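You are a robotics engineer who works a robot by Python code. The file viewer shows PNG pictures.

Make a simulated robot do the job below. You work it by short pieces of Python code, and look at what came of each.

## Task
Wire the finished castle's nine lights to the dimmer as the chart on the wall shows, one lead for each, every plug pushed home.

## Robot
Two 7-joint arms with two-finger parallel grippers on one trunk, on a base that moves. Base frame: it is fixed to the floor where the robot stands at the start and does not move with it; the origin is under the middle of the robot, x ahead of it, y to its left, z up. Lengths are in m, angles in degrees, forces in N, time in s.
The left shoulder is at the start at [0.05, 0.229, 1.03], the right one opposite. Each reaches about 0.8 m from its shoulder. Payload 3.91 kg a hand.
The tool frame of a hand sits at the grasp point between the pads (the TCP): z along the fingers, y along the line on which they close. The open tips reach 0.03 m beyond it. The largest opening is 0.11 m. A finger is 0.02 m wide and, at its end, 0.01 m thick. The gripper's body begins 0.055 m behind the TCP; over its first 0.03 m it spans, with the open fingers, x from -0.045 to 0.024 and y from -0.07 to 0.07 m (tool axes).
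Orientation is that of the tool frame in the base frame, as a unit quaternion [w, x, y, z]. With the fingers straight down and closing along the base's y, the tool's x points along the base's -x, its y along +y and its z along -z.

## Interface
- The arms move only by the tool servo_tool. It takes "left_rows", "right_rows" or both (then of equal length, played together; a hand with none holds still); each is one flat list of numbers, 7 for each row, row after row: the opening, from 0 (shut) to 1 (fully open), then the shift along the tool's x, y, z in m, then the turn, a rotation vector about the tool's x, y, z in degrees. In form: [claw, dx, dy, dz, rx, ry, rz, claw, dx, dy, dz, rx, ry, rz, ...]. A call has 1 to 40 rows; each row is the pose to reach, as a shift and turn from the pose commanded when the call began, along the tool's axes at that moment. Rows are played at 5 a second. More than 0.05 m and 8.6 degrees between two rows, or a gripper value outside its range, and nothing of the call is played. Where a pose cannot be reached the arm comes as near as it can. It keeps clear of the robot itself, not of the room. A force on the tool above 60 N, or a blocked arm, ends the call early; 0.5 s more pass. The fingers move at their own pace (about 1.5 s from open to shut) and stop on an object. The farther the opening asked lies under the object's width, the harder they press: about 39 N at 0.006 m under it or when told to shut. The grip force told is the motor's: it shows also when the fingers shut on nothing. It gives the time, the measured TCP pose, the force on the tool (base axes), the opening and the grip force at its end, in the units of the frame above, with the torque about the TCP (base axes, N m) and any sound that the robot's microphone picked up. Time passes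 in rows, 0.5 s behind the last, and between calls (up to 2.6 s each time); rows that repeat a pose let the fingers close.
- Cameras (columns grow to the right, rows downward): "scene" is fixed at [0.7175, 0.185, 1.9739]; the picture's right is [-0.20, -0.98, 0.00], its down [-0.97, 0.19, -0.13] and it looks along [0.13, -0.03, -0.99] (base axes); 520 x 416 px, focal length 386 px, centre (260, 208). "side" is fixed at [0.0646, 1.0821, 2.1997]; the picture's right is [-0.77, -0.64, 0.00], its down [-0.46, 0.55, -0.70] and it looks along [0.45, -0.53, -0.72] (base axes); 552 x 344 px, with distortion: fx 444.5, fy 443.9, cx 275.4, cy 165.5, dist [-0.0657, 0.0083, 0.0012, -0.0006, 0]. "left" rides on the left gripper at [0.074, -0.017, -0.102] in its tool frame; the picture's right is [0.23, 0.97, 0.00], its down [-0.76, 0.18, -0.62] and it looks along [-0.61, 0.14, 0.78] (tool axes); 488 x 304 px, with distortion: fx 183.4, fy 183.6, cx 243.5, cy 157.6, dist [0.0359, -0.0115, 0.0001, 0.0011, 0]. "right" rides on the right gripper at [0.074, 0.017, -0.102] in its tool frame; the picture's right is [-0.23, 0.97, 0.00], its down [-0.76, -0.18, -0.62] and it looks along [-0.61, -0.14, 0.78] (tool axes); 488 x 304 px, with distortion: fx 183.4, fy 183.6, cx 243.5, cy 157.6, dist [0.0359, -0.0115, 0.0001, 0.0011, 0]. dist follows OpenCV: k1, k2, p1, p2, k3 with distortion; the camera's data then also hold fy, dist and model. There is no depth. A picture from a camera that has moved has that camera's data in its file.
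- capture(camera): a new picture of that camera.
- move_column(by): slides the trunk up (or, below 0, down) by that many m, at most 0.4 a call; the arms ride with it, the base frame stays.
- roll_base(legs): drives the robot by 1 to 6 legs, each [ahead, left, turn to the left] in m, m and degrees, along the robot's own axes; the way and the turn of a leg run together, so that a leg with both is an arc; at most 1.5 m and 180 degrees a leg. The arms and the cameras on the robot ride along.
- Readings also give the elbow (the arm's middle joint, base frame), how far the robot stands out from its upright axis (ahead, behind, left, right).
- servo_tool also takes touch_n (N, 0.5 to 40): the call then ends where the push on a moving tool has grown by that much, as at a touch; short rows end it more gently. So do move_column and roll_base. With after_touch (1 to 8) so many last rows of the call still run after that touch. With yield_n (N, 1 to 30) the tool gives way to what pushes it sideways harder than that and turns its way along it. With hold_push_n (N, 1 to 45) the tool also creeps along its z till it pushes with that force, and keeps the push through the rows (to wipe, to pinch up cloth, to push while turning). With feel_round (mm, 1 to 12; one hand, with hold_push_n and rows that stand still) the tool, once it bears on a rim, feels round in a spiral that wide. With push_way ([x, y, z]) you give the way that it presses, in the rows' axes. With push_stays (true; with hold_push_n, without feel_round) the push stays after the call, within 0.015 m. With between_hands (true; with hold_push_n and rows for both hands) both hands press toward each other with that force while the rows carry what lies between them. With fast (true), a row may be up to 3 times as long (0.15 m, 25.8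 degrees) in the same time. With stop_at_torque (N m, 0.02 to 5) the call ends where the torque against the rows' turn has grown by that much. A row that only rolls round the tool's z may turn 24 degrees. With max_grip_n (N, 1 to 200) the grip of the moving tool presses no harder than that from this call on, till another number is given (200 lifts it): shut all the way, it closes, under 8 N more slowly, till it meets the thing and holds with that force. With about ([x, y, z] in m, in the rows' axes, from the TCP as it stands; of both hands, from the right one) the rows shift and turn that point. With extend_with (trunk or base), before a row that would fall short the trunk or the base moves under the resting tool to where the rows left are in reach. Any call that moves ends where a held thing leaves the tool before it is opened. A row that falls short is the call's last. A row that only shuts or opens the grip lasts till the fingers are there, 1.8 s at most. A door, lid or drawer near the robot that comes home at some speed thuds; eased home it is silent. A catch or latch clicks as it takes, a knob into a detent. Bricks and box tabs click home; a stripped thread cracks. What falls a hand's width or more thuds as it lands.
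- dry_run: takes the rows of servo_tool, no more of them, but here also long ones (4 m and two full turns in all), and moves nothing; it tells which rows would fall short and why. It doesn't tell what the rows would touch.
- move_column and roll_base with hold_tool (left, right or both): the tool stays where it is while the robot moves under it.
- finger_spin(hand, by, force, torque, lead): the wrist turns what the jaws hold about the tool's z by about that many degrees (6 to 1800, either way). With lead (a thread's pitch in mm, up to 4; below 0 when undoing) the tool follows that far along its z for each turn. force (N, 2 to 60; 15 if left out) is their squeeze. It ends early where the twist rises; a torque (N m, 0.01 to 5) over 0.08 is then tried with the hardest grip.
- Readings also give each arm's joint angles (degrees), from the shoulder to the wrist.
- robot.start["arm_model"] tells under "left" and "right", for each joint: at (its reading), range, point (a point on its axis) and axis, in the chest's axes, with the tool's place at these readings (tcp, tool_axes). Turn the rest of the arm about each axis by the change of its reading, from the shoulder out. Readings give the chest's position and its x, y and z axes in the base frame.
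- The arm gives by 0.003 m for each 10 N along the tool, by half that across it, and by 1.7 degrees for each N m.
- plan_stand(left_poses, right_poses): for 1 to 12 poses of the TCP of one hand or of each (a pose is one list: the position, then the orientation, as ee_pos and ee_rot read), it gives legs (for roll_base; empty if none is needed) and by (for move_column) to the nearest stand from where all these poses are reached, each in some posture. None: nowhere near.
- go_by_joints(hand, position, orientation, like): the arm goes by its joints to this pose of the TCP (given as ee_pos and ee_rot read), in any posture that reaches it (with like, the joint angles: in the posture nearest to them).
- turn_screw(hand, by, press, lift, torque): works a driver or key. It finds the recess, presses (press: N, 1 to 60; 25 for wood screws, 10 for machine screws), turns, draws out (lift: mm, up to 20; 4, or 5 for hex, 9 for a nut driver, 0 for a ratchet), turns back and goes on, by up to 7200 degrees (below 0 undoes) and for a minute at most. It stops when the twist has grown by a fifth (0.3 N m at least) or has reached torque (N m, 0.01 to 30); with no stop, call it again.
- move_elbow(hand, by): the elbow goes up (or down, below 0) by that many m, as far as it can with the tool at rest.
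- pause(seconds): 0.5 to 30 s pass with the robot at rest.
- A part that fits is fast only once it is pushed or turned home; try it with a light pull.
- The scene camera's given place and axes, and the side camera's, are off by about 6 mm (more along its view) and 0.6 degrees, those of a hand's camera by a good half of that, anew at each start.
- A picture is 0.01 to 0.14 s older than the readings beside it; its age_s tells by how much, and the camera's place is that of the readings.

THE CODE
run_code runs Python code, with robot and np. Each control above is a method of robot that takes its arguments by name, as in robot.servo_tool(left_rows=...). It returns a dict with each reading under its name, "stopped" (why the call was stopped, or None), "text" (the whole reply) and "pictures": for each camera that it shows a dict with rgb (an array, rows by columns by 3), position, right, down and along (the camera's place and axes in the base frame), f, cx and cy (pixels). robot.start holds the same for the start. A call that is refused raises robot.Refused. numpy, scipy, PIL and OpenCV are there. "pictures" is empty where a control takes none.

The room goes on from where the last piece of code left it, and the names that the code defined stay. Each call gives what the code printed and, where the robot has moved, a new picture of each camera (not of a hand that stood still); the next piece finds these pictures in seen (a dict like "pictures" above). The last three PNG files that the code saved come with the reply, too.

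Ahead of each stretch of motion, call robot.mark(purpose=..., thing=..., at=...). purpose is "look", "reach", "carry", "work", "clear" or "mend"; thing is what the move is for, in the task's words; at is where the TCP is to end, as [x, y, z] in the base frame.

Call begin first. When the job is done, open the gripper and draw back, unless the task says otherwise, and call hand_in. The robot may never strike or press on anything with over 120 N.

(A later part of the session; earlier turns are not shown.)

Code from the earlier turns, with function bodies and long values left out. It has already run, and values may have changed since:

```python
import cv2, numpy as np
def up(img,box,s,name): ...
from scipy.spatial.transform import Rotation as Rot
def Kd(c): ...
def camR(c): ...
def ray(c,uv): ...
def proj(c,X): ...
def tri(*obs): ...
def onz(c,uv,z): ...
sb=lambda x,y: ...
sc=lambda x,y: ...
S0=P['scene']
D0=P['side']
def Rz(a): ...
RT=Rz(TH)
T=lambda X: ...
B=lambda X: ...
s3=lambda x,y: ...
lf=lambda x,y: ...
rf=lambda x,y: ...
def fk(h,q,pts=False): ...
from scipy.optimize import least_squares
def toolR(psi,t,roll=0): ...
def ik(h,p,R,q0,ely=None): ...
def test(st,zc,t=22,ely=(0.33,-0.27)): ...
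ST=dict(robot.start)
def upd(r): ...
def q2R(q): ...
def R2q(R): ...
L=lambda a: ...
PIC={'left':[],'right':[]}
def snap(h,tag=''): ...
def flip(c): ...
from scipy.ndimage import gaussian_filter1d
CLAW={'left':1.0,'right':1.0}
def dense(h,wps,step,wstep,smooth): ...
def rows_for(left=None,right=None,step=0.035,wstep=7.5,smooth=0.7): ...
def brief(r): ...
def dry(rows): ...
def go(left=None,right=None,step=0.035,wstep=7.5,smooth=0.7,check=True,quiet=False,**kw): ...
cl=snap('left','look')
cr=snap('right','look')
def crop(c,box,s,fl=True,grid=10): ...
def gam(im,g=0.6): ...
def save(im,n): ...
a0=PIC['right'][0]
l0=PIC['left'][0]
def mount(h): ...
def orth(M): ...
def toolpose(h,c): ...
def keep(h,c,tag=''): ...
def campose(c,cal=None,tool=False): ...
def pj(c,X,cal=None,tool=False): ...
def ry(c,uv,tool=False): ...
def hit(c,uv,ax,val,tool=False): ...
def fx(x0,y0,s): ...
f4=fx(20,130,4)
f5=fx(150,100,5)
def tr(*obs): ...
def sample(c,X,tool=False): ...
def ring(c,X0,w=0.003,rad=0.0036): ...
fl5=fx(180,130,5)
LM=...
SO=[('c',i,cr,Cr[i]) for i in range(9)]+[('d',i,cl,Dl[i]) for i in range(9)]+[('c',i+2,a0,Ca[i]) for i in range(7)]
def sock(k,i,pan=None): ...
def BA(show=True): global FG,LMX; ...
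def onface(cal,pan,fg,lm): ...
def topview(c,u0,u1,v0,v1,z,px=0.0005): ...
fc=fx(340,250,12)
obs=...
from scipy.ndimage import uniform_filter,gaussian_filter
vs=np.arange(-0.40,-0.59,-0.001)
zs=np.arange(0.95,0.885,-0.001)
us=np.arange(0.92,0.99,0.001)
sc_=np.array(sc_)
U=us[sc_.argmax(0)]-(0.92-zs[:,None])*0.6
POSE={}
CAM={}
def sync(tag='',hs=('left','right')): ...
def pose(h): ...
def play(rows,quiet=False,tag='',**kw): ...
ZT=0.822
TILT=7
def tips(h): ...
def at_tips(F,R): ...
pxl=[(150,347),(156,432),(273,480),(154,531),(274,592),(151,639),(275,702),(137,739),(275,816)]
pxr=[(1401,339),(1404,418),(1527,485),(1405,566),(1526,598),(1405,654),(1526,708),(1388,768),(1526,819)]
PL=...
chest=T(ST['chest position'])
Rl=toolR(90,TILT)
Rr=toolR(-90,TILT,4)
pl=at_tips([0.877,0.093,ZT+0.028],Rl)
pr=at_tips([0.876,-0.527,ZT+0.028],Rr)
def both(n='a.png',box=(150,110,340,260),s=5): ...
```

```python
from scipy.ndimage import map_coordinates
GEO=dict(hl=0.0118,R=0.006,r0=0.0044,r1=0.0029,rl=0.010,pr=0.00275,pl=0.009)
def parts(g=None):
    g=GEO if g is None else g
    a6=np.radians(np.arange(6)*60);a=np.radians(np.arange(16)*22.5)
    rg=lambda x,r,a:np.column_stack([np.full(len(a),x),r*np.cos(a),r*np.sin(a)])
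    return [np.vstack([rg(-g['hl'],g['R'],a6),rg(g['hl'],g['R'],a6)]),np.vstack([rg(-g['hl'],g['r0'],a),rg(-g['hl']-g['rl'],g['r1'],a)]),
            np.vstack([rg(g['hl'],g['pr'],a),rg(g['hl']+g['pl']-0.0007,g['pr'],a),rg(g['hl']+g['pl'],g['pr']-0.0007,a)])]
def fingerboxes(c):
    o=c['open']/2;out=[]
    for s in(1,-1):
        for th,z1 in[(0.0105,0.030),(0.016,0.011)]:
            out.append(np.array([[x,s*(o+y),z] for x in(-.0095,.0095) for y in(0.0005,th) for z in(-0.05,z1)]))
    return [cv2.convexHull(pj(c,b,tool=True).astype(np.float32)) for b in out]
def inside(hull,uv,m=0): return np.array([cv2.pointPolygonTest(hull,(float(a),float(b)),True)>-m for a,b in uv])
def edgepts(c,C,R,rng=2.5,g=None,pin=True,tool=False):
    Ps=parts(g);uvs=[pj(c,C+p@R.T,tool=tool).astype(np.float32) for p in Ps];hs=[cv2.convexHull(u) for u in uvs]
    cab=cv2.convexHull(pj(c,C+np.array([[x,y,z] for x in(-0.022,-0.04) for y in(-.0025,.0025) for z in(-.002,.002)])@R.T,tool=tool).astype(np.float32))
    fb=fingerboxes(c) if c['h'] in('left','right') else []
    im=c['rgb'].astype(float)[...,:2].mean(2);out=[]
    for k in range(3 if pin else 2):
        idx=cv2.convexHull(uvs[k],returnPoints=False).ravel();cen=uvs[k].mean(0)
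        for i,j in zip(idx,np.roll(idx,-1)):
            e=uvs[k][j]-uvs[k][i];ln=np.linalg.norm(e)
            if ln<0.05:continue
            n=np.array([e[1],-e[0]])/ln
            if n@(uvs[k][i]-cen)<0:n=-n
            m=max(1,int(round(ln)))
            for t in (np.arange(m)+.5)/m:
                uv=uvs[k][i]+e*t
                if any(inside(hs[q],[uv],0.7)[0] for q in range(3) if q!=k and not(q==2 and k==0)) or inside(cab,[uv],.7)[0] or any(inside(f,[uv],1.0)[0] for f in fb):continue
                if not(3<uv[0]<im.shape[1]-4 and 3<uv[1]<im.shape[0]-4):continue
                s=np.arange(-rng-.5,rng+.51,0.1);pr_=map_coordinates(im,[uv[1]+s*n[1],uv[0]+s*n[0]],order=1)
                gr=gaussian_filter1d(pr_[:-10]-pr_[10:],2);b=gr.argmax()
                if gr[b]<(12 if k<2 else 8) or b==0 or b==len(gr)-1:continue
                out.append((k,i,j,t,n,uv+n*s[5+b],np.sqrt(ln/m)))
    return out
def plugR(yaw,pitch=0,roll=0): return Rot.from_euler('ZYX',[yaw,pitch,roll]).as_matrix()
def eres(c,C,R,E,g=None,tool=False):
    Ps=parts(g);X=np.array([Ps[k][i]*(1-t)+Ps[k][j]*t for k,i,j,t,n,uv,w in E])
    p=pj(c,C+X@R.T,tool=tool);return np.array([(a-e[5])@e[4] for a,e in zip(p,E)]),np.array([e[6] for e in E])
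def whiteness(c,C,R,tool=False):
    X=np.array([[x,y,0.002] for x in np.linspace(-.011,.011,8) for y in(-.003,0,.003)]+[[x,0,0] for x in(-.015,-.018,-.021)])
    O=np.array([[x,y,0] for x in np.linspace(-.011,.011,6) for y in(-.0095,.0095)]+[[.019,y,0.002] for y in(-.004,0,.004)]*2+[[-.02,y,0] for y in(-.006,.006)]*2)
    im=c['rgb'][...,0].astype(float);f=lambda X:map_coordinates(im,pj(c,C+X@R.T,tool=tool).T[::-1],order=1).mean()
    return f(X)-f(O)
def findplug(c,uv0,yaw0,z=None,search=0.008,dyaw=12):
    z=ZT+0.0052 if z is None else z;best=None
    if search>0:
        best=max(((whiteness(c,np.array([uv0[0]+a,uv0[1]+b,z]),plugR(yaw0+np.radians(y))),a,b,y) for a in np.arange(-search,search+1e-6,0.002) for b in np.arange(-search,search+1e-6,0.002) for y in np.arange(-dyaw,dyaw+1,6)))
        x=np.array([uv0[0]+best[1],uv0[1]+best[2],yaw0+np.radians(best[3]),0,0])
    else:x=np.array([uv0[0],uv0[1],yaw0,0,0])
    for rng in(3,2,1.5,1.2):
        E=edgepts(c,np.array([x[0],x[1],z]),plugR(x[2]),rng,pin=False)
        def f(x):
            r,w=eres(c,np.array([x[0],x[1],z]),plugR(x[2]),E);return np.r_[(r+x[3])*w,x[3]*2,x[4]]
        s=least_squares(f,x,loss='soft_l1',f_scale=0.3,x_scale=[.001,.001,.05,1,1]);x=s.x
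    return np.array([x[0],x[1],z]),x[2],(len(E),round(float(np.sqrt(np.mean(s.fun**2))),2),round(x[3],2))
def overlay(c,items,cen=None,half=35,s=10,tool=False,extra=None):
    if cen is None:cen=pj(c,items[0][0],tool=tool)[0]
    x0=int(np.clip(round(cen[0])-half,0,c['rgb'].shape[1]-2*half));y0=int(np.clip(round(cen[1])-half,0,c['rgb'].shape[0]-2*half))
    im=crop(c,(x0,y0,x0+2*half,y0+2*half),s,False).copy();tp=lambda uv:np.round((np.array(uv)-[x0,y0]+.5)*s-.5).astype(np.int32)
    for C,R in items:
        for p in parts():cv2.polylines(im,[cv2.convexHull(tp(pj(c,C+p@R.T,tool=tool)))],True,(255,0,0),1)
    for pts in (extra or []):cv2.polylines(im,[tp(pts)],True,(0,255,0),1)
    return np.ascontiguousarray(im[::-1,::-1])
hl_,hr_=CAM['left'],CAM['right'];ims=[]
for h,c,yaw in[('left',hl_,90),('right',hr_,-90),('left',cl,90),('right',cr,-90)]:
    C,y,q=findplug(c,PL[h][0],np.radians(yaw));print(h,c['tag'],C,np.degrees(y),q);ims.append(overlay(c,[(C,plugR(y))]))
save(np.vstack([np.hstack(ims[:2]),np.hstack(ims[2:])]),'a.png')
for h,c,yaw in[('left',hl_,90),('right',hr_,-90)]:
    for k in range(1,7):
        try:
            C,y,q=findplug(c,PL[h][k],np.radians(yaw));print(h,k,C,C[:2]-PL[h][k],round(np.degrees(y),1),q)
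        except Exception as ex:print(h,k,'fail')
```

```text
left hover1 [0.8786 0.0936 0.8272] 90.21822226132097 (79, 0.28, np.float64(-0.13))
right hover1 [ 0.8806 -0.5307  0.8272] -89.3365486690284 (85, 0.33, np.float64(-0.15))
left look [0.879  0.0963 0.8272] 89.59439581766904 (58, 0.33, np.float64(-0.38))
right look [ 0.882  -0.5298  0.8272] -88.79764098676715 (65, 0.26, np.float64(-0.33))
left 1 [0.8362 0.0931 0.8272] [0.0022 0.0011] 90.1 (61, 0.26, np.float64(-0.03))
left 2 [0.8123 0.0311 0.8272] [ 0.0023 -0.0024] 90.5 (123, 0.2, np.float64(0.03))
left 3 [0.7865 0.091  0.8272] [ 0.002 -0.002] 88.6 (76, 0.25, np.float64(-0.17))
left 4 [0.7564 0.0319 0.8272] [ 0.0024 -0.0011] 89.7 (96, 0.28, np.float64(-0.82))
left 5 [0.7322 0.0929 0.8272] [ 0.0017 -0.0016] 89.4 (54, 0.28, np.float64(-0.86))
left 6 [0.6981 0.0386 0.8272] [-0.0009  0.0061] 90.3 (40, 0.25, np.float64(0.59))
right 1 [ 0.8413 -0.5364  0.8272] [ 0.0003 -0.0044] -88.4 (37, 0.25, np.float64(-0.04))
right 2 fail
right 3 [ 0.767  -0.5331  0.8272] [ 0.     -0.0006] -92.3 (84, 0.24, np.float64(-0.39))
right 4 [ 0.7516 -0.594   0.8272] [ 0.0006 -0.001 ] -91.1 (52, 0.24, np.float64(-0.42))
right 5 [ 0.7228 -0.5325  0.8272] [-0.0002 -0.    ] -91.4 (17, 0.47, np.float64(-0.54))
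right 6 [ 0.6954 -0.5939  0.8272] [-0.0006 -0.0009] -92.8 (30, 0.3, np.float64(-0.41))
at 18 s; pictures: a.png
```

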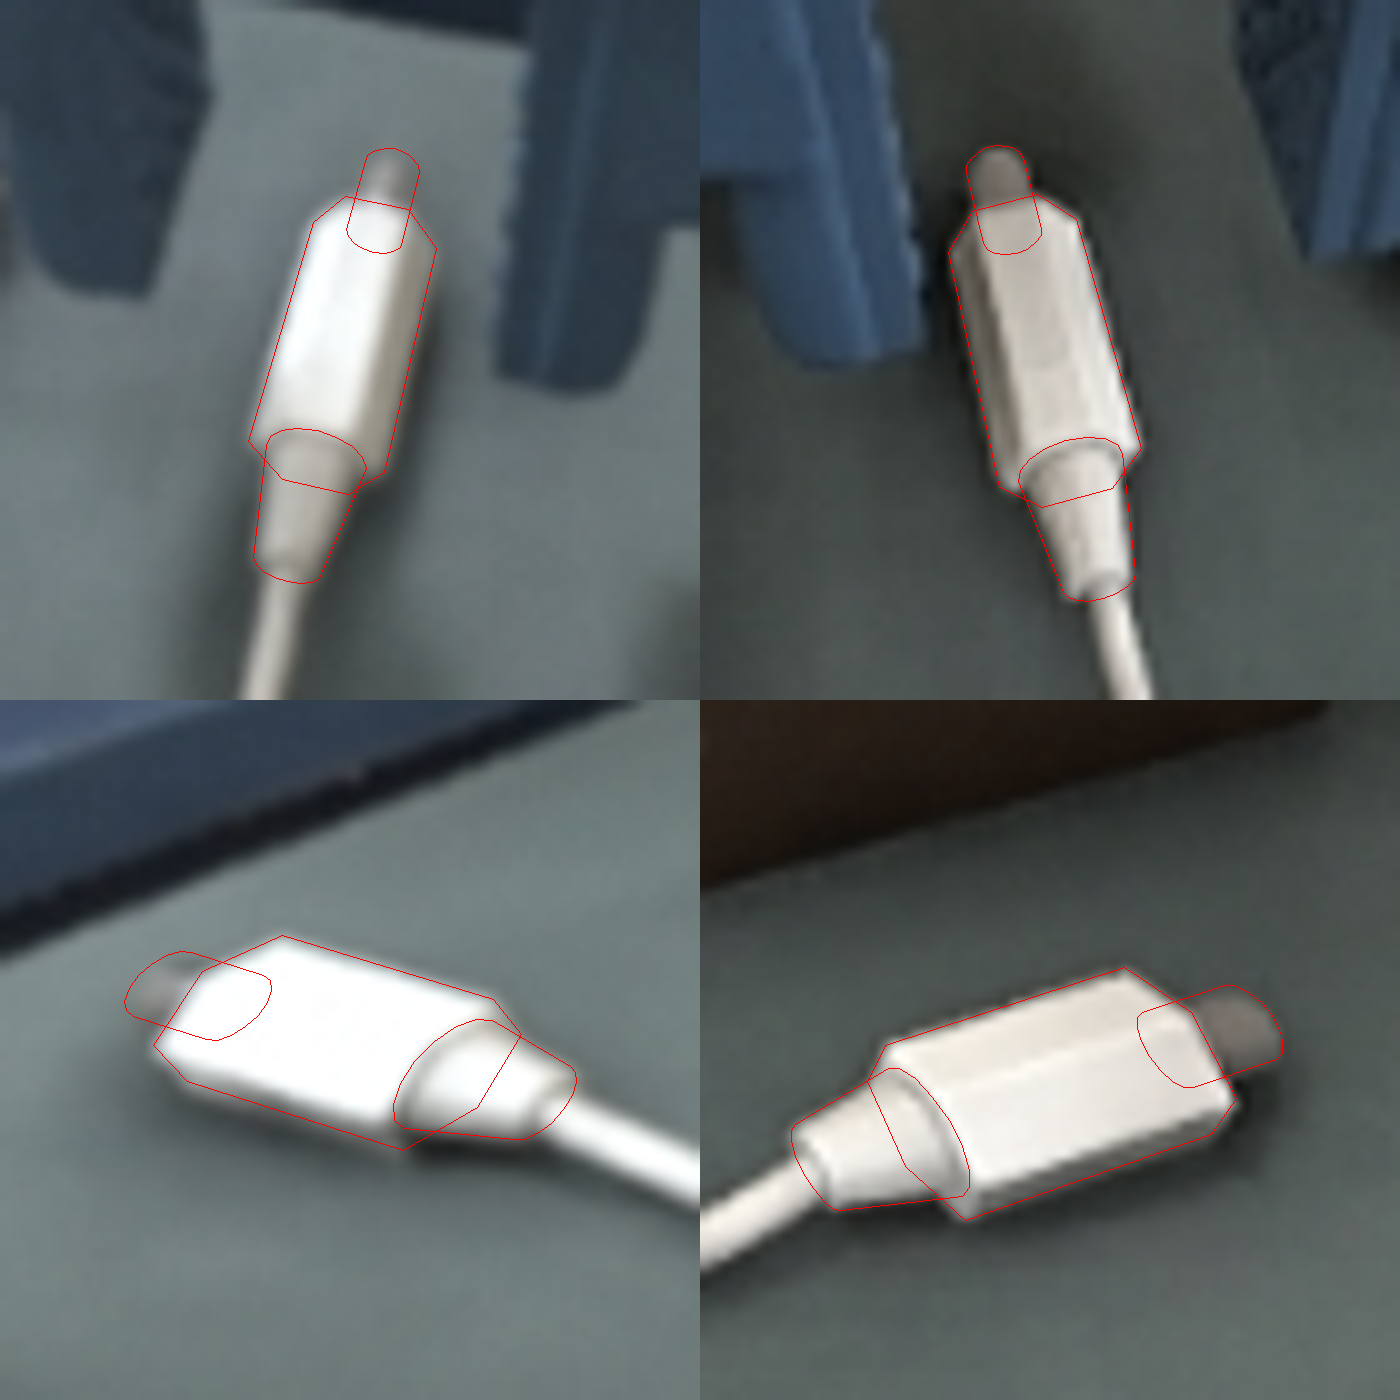

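```python
def pobs(c,h,k,yaw):
    C,y,q=findplug(c,PL[h][k],np.radians(yaw));return (c,pj(c,C)[0])
SC0={h:[pj(S0,[g[0],g[1],ZT+0.007])[0] for g in PL[h]] for h in PL}
LM['p1L']=[(S0,SC0['left'][0]),(D0,sc(554,850)),(l0,fl5(326,448))]+[pobs(hl_,'left',0,90)]*3+[pobs(cl,'left',0,90)]*3
LM['p1R']=[(S0,SC0['right'][0]),(D0,sc(773,310))]+[pobs(hr_,'right',0,-90)]*3+[pobs(cr,'right',0,-90)]*3
for k,l0px in [(2,(423,618)),(3,(288,648)),(4,(403,761)),(5,(258,791))]:LM['p%dL'%(k+1)]=[(S0,SC0['left'][k]),pobs(hl_,'left',k,90),(l0,fl5(*l0px))]
for k in [3,4]:LM['p%dR'%(k+1)]=[(S0,SC0['right'][k]),pobs(hr_,'right',k,-90)]
for i in [4,5,6,7]:
    uv,s=ring(hr_,sock('c',i));print(i,uv,uv-pj(hr_,sock('c',i))[0],s)
    if s>0.7:SO.append(('c',i,hr_,uv))
def plugflat(cal,pan,fg,lm):
    zt=np.mean([lm[n][2] for n in ['tNL','tNR','tBL','cBFR','cBFL','dBFL']])
    return np.array([(lm[n][2]-zt-0.0052)/0.0003 for n in lm if n[0]=='p'])
EXTRA=[onface,plugflat]
BA()
```

```text
4 [314.0703 -33.3118] [-0.3656 11.0937] 0.11434919387102127
5 [310.2232  36.3298] [-0.8539 -7.6986] 0.24067561328411102
6 [309.0662  99.4577] [0.0362 0.6439] 0.2766289710998535
7 [307.6601 137.8581] [-0.1424  1.8333] 0.12149263918399811
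left [-3.1334  0.4426 -1.6441] [-0.0148 -0.1255  0.0626]
right [-4.3635 -1.7129  8.1323] [ 0.0437 -0.1994  0.3154]
scene [  1.7156  -4.7533 -10.891 ] [-0.6359  0.0463  0.0963]
side [ 2.7116 -3.622  -0.4007] [ 0.0826  0.0413 -0.1406]
{'d': array([ 0.9226,  0.0357,  0.8607, -0.0054,  0.0311]), 'c': array([ 0.9206, -0.3243,  0.8602, -0.0047,  0.031 ])} [0.0092 0.0008 0.0298] sd [0.9337 0.5594 0.5356 2.6263 0.1406 0.8243 0.3893 0.4913 3.105  0.1117]
prior  [-1.3  0.2 -0.7 -0.1 -0.4  0.2 -1.7 -0.7  3.3  0.2 -0.7  1.1  0.3 -0.8 -1.8 -1.1  0.1  0.2  0.5 -0.6 -0.1  0.1  0.1 -0.2 -0.8  1.6 -0.3]
sock  [-0.   0.4 -0.2  0.3 -0.4  0.4 -0.5  0.   0.4 -0.1 -0.2 -0.1 -0.  -0.3 -0.  -0.7  0.5 -0.7  0.2  0.5  0.1 -0.1 -0.1 -0.2 -0.3  0.3 -0.3 -0.4  0.1  0.3  0.1
 -0.3 -0.2 -0.2  0.3  0.2  0.9 -0.7  1.  -0.6  0.5 -0.2 -0.8  0.3 -0.4  1.4 -0.2  0.4 -0.2  0.7]
fing  [ 0.1 -0.1 -0.5 -0.1  0.3  1.8  0.1 -0.6 -0.3 -2.9  0.2  0.8 -0.1 -0.2 -0.3  1.8  0.7 -0.2  0.9 -1.6  0.9 -0.6  1.2  0.1  0.3  1.2 -0.9 -0.3]
cTFL [ 0.9212 -0.295   0.8903] [ 0.2 -0.1  0.1 -1.1  0.1 -1.5 -0.6 -0.4]
cTFR [ 0.9199 -0.6014  0.8899] [ 0.1 -0.4 -0.1  0.8  0.5  1.2  0.2  0.1]
cBFR [ 0.9197 -0.6006  0.823 ] [ 0.7 -0.7 -1.1  0.5]
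cBFL [ 0.923  -0.2991  0.823 ] [-0.  -1.5  0.4  1.2]
cTBL [ 1.1494 -0.2967  0.8902] [ 0.5 -0.1 -0.2 -0.2  0.1 -0.3 -0.3 -0.3]
dTFL [0.922  0.0582 0.8895] [-0.7 -0.2  0.4  0.4 -0.4  1.4  0.   0.1]
dBFL [0.9231 0.0585 0.8229] [-0.5  0.1  1.2 -1.   0.7  0.8]
dTFR [ 0.9215 -0.236   0.8915] [-0.6  0.2  1.5 -0.3 -0.6 -0.4 -0.3  0.7]
dTBL [1.0191 0.058  0.8905] [ 0.1 -0.2  0.3  0.   0.1  0.2 -0.3 -1. ]
dTBR [ 1.0187 -0.2386  0.8903] [ 0.5 -1.6  0.3  1.   0.1 -0.3  0.5 -1.1]
tNL [0.6235 0.1412 0.8228] [-0.2  1.6 -0.8 -3.7]
tNR [ 0.6214 -0.6535  0.8229] [-0.2 -0.2  0.5  0. ]
tBL [1.1589 0.135  0.8229] [0.4 0.1 0.3 0.5]
p1L [0.8787 0.0938 0.8283] [ 0.1  0.   0.3  0.8 -0.6 -0.4 -0.1  0.9 -0.1  0.9 -0.1  0.9 -0.6 -0.9 -0.6 -0.9 -0.6 -0.9]
p1R [ 0.8808 -0.5295  0.8282] [-0.4  0.5  0.3  0.7  0.2 -1.   0.2 -1.   0.2 -1.  -0.8  0.4 -0.8  0.4 -0.8  0.4]
spire [ 1.0963 -0.5422  1.068 ] [-0.2  0.3 -0.5  0.1 -0.4  0.2]
blue [ 1.0975 -0.359   1.0675] [ 0.   0.1 -0.2  0.  -0.1  0.1]
p3L [0.813  0.0315 0.8281] [ 0.4 -0.8  0.1  0.3 -0.4  0.2]
p4L [0.7871 0.0913 0.828 ] [ 0.4 -0.4  0.2  0.9 -1.1  0.4]
p5L [0.7576 0.0323 0.828 ] [-0.4 -0.6  0.5  0.5 -0.2  0.9]
p6L [0.7333 0.093  0.828 ] [ 0.4 -0.4  0.4  0.6  0.   0.9]
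p4R [ 0.7675 -0.5324  0.8281] [ 0.1  0.1  0.  -0. ]
p5R [ 0.752  -0.5931  0.8281] [-0.  -0.3 -0.1 -0. ]
flat  [-0.3 -0.  -0.1  0.2  0.2  0.1]
e0  [-0.5  0.3  0.3  0.4  0.5  0.3  1.9  0.1]
e1  [ 0.5  0.3 -0.1 -0.3 -0.4 -0.3  0.  -0. ]
at 18 s; pictures: none, as the robot has not moved
```

```python
ZT=0.823
PG={}
for h,c,yaw in[('left',hl_,90),('right',hr_,-90)]:
    C,y,q=findplug(c,PL[h][0],np.radians(yaw));PG[h]=(C,y);print(h,C,np.degrees(y),q)
def seq(h,poses):
    """rows from explicit poses [(p,R,opening)]"""
    p0,R0=POSE[h]
    return np.array([np.r_[o/0.11,(p-p0)@R0,Rot.from_matrix(R0.T@R).as_rotvec(degrees=True)] for p,R,o in poses])
rows={}
for h,roll,du in[('left',0,0),('right',3.5,-0.003)]:
    C,y=PG[h];R=toolR(np.degrees(y),TILT,roll);d=np.array([np.cos(y),np.sin(y),0]);F=C-0.003*d+[du,0,0]
    z0=tips(h)[2]-ZT;zs=[z0-0.003,z0-0.008,0.012,0.008,0.0055,0.0045,0.0037,0.003,0.0023,0.0016,0.0009,0.0002,-0.0005]
    rows[h]=seq(h,[(at_tips([F[0],F[1],ZT+z],R),R,0.026 if z>0.01 else 0.023) for z in zs])
robot.mark(purpose="reach",thing="both plugs of the first lead",at=L(B(at_tips([PG['left'][0][0],PG['left'][0][1],ZT+0.002],Rl))))
r=play(rows,tag='down1',touch_n=2.5);print(r['text']);print(tips('left'),tips('right'));both()
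```

```text
left [0.8787 0.0933 0.8282] 90.20744989394136 (78, 0.26, np.float64(-0.19))
right [ 0.8806 -0.5301  0.8282] -89.60368767482123 (83, 0.32, np.float64(-0.19))
t=21.2 stopped=stopped in row 13 (right hand): the force on the tool changed by as much as was asked; the commanded pose now lies on the row's line, as far along as the tool got
 left p=[0.8772 0.0886 0.8541] F=[ 0.4 -0.2  0.2] open=0.0232 grip=0.0 elbow=[0.63 0.21 1.11] q=[ 58.  22. -72.  57.  57. -82. 124.]
 right p=[ 0.877  -0.5238  0.8529] F=[0.3 0.1 0.7] open=0.023 grip=0.0 elbow=[ 0.59 -0.39  1.04] q=[ 42.   6.  24.  52. -16. -87.  67.]
 {"left joints allow a turn about the tool's z of": [300.0, -50.0], "right joints allow a turn about the tool's z of": [120.0, -270.0], 'stopped in row 13 (right hand)': "the force on the tool changed by as much as was asked; the commanded pose now lies on the row's line, as far along as the tool got"}
clock: 21.2
left_ee_pos: [0.7684, 0.4324, 0.8541]
left_ee_rot: [-0.031, 0.835, -0.548, -0.048]
left_ft_force: [0.4, 0.0, 0.2]
left_torque: [0.01, 0.02, 0.0]
left_opening: 0.0232
left_finger_force: 0.0
left_joint angles: [58.3, 21.9, -71.5, 56.6, 56.9, -82.3, 123.7]
left_elbow: [0.4893, 0.4441, 1.1084]
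right_ee_pos: [1.0134, -0.1289, 0.8529]
right_ee_rot: [0.068, 0.547, 0.834, -0.005]
right_ft_force: [0.2, 0.2, 0.7]
right_torque: [0.0, 0.02, 0.02]
right_opening: 0.023
right_finger_force: 0.0
right_joint angles: [42.0, 6.4, 23.6, 52.0, -16.0, -87.0, 67.3]
right_elbow: [0.694, -0.1201, 1.0439]
left joints allow a turn about the tool's z of: [300.0, -50.0]
right joints allow a turn about the tool's z of: [120.0, -270.0]
trunk travel left (down, up): [-0.48, 0.023]
robot x, y, heading: [0.3367, 0.0234, 23.0]
stands out: [0.616, 0.295, 0.398, 0.444]
chest position: [0.3367, 0.0215, 1.2597]
chest axes: [[0.9181, 0.3963, 0.0], [-0.3963, 0.9181, 0.0], [0.0, 0.0, 1.0]]
stopped in row 13 (right hand): the force on the tool changed by as much as was asked; the commanded pose now lies on the row's line, as far along as the tool got
[0.8762 0.0932 0.8239] [ 0.8804 -0.5275  0.8224]
at 21 s; pictures: scene, right, left, side, a.png
```

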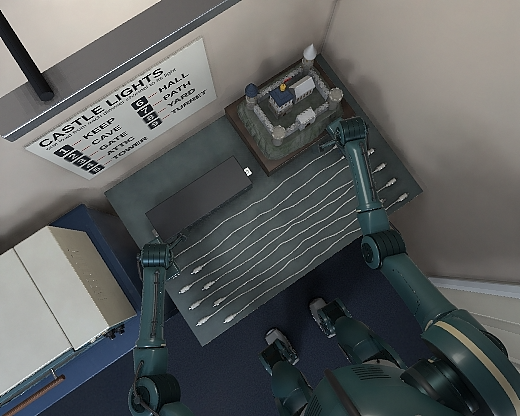

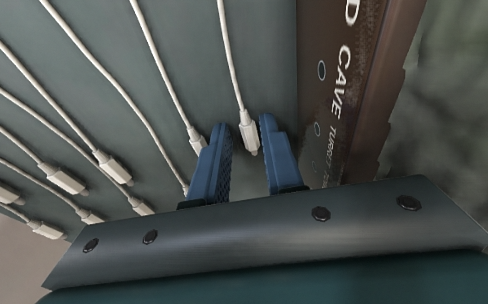

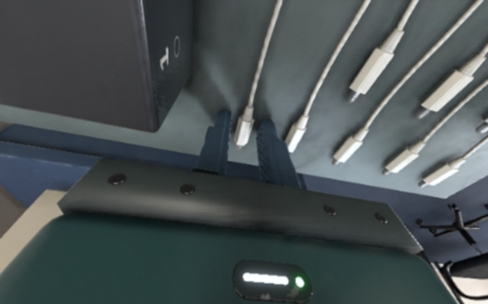

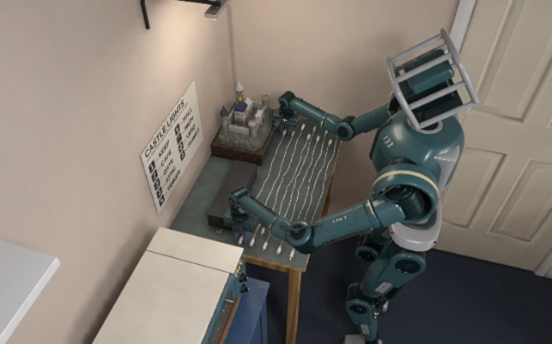

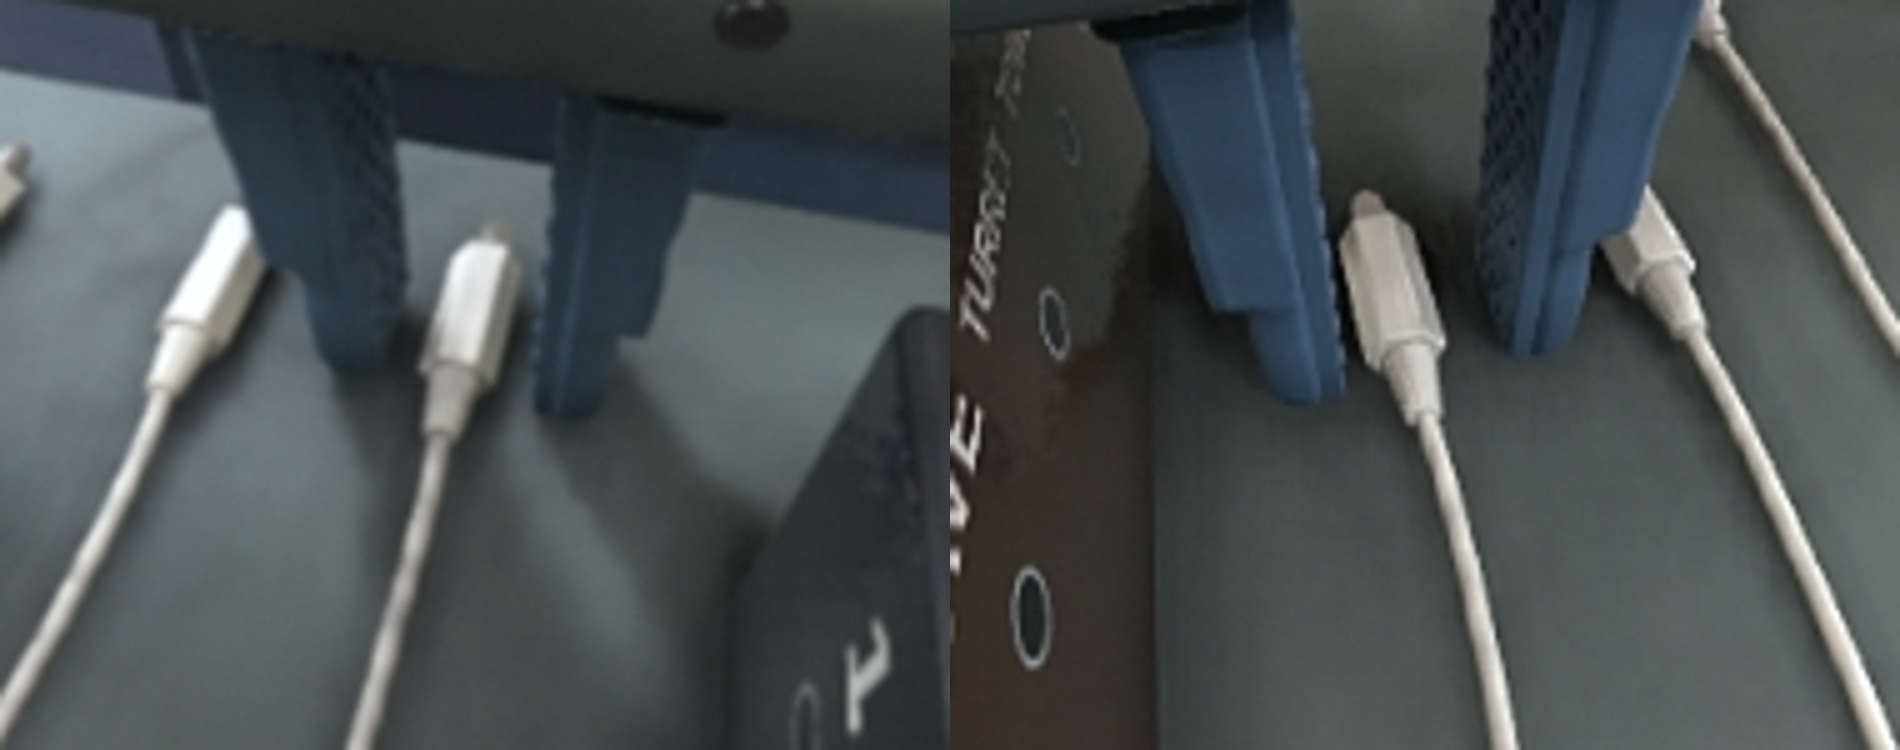

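```python
for h,yaw in[('left',90),('right',-90)]:
    c=CAM[h];C,y,q=findplug(c,PL[h][0],np.radians(yaw));print(h,C,np.degrees(y),q,'before',PG[h][0])
    print(' in tool',c['R'].T@(C-c['p']))
    pr_,Rr_=T(ST[h+'_ee_pos']),RT.T@q2R(ST[h+'_ee_rot'])
    print(' reading-picture',pr_-c['p'],Rot.from_matrix(Rr_@c['R'].T).as_rotvec(degrees=True))
    t,Rq=fk(h,ST[h+'_joint angles']);CA=np.array(ST['chest axes']).T
    print(' fk-picture',T(CA@t+ST['chest position'])-c['p'])
    c0=PIC[h][-2];M=rows[h][-1]
    print(' cmd',c0['p']+c0['R']@M[1:4]-c['p'],Rot.from_matrix(c0['R']@Rot.from_rotvec(M[4:],degrees=True).as_matrix()@c['R'].T).as_rotvec(degrees=True))
    c2=robot.capture(camera=h)['pictures'][h];print(' again',c2['position']-c['position'],c2['age_s'])
    c3=seen[h];print(' seen',c3['position']-c['position'])
```

```text
left [0.8765 0.0953 0.8282] 90.11745831287857 (84, 0.28, np.float64(-0.17)) before [0.8787 0.0933 0.8282]
 in tool [-0.0026 -0.0003  0.026 ]
 reading-picture [ 0.001  -0.0011  0.0004] [-0.1481 -0.0467 -0.0318]
 fk-picture [ 0.001  -0.0011 -0.0008]
 cmd [ 0.0025 -0.0031 -0.0015] [ 0.3035 -0.0948  0.3253]
 again [0. 0. 0.] 0.037
 seen [0. 0. 0.]
right [ 0.883  -0.5296  0.8282] -89.86152955536205 (89, 0.32, np.float64(-0.22)) before [ 0.8806 -0.5301  0.8282]
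 in tool [-0.0028  0.0029  0.0247]
 reading-picture [-0.0015  0.0001  0.0007] [ 0.0439 -0.0639 -0.1064]
 fk-picture [-0.0023  0.0005  0.0001]
 cmd [-0.0028  0.0005  0.0001] [-0.1098  0.2249  0.1732]
 again [0. 0. 0.] 0.041
 seen [0. 0. 0.]
at 21 s; pictures: none, as the robot has not moved
```

```python
def skew(v): return np.array([[0,-v[2],v[1]],[v[2],0,-v[0]],[-v[1],v[0],0]])
COV={};LOG=[]
def reading(h): return T(ST[h+'_ee_pos']),RT.T@q2R(ST[h+'_ee_rot'])
def fuse(h,p,R,sp=0.0013,sr=np.radians(0.3)):
    p0,R0=POSE[h];y=np.r_[p-p0,Rot.from_matrix(R@R0.T).as_rotvec()]
    Pm=COV[h];K=Pm@np.linalg.inv(Pm+np.diag([sp**2]*3+[sr**2]*3));dx=K@y
    POSE[h]=(p0+dx[:3],Rot.from_rotvec(dx[3:]).as_matrix()@R0);COV[h]=(np.eye(6)-K)@Pm
def advance(h,m):
    p0,R0=POSE[h];d=R0@m[1:4];POSE[h]=(p0+d,R0@Rot.from_rotvec(m[4:7],degrees=True).as_matrix())
    F=np.eye(6);F[:3,3:]=-skew(d);n=np.linalg.norm(d)
    COV[h]=F@COV[h]@F.T+np.diag([(0.0001+0.001*n)**2]*3+[np.radians(0.02)**2]*3)
def shoot(h,tag=''):
    c=keep(h,robot.capture(camera=h)['pictures'][h],tag);c['pp'],c['Rp']=c['p'],c['R'];c['pr'],c['Rr']=reading(h);CAM[h]=c;return c
def setpose(c):
    h=c['h'];c['p']=POSE[h][0].copy();c['Rc']=POSE[h][1].copy();c['R']=orth(0.4*c['Rp']+0.4*c['Rr']+0.2*c['Rc'])
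def play(rows,quiet=False,tag='',**kw):
    r=upd(robot.servo_tool(**{h+'_rows':L(np.array(M).ravel()) for h,M in rows.items()},**kw))
    soft=r['stopped'] or any(k in kw for k in('hold_push_n','yield_n','feel_round'))
    for h,M in rows.items():
        M=np.array(M);m=M[-1];c=shoot(h,tag)
        if r['stopped']:
            import re
            k=re.search(r'row (\d+)',str(r['stopped']));k=int(k.group(1))-1 if k else len(M)-1;m=M[min(k,len(M)-1)]
            prev=M[max(k-2,0)] if k>=2 else np.zeros(7);dirn=POSE[h][1]@(m[1:4]-prev[1:4]);dirn/=max(np.linalg.norm(dirn),1e-9)
        advance(h,m);CLAW[h]=float(m[0])
        if any(k in kw for k in('hold_push_n','yield_n','feel_round')):COV[h][:3,:3]+=np.eye(3)*0.004**2
        elif r['stopped']:COV[h][:3,:3]+=np.outer(dirn,dirn)*0.003**2
        F=T(ST[h+'_ft_force']);comp=-F*0.00015 if np.linalg.norm(F)>3 else 0*F
        fuse(h,c['pr']+comp,c['Rr']);fuse(h,c['pp']+comp,c['Rp'],0.0016);setpose(c)
        LOG.append((tag,h,c['p'],c['pr']-c['p'],c['pp']-c['p'],Rot.from_matrix(c['Rr']@c['Rc'].T).as_rotvec(degrees=True),F))
    if not quiet:brief(r,list(rows))
    return r
def brief(r,hs=('left','right')):
    s='t=%s stopped=%s'%(r.get('clock'),r.get('stopped'))
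    for h in hs:
        c=CAM[h];s+='\n %s tips=%s rd-est=%s pic-est=%s drot=%s F=%s open=%s grip=%s elbow=%s q=%s'%(h,tips(h),np.round((c['pr']-c['p'])*1000,1),np.round((c['pp']-c['p'])*1000,1),np.round(Rot.from_matrix(c['R']@c['Rc'].T).as_rotvec(degrees=True),2),np.round(T(r[h+'_ft_force']),1),r[h+'_opening'],r[h+'_finger_force'],np.round(T(r[h+'_elbow']),2),np.round(r[h+'_joint angles']))
    known=['stopped','text','clock','pictures','trunk travel left (down, up)','robot x, y, heading','stands out','chest position','chest axes']
    ex={k:v for k,v in r.items() if k not in known and 'joints allow' not in k and not k.startswith('stopped in') and not any(k==h+'_'+z for h in ['left','right'] for z in ['ee_pos','ee_rot','ft_force','torque','opening','finger_force','joint angles','elbow'])}
    if ex:s+='\n '+str(ex)
    print(s)
for h in ['left','right']:
    c0=PIC[h][-2];c=PIC[h][-1];c0['pp'],c0['Rp']=c0['p'],c0['R'];c['pp'],c['Rp']=c['p'],c['R'];c['pr'],c['Rr']=reading(h)
    POSE[h]=(c0['p'],c0['R']);COV[h]=np.diag([0.0016**2]*3+[np.radians(.3)**2]*3)
    fuse(h,np.array([0.8778,0.0882,0.8785] if h=='left' else [0.8724,-0.5243,0.8808]),c0['R'])
    c0['p']=POSE[h][0].copy()
    advance(h,rows[h][-1]);COV[h][2,2]+=0.001**2
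    fuse(h,c['pr'],c['Rr']);fuse(h,c['pp'],c['Rp'],0.0016);setpose(c);print(h,tips(h))
p,R=POSE['left']
r=play({'left':seq('left',[(p-[0,0,0.0006*(i+1)],R,0.023) for i in range(7)])},tag='down1b',touch_n=2.5)
c=CAM['left'];C,y,q=findplug(c,PL['left'][0],np.radians(90));print(C,c['R'].T@(C-c['p']))
```

```text
left [0.8776 0.0918 0.8237]
right [ 0.8785 -0.5273  0.8228]
t=23.3 stopped=stopped in row 7 (left hand): the force on the tool changed by as much as was asked; the commanded pose now lies on the row's line, as far along as the tool got
 left tips=[0.8774 0.0916 0.8219] rd-est=[-0.3 -0.2 -0.1] pic-est=[-0.5 -0.1  0.8] drot=[-0.13  0.   -0.08] F=[-1.1  0.2  0.9] open=0.0232 grip=0.0 elbow=[0.62 0.21 1.11] q=[ 58.  22. -72.  56.  57. -82. 124.]
[0.8778 0.0942 0.8282] [-0.0033 -0.0004  0.024 ]
at 23 s; pictures: scene, side
```

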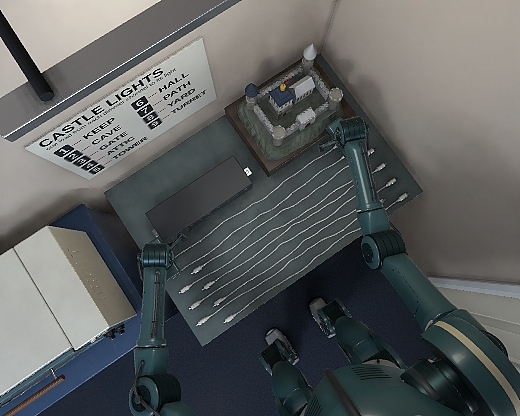

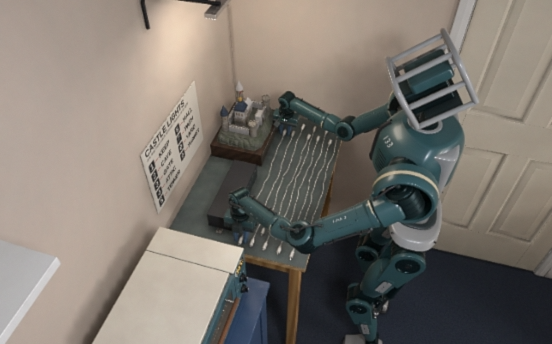

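```python
pre={h:CAM[h] for h in CAM}
robot.mark(purpose="reach",thing="both plugs of the first lead",at=L(B(POSE['left'][0])))
r=play({h:np.array([[0,0,0,0,0,0,0]]) for h in CAM},tag='shut1');both(box=(190,120,300,230),s=8)
```

```text
t=23.9 stopped=None
 left tips=[0.8773 0.0916 0.822 ] rd-est=[-0.2 -0.1 -0.2] pic-est=[-0.4 -0.1  0.7] drot=[-0.1   0.   -0.06] F=[-0.3 -1.3  0.6] open=0.0102 grip=38.9 elbow=[0.62 0.21 1.11] q=[ 58.  22. -72.  56.  57. -82. 124.]
 right tips=[ 0.8789 -0.5273  0.8228] rd-est=[ 0.1 -0.   0.3] pic-est=[ 1.5 -0.2 -0.4] drot=[ 0.04 -0.06 -0.06] F=[-0.6  0.5 -0.2] open=0.0105 grip=39.2 elbow=[ 0.58 -0.39  1.05] q=[ 42.   6.  24.  52. -16. -87.  67.]
 {'left_mean force': [0.09, 0.0, 0.49], 'right_mean force': [-0.19, 0.18, 0.33]}
at 24 s; pictures: scene, right, left, side, a.png
```

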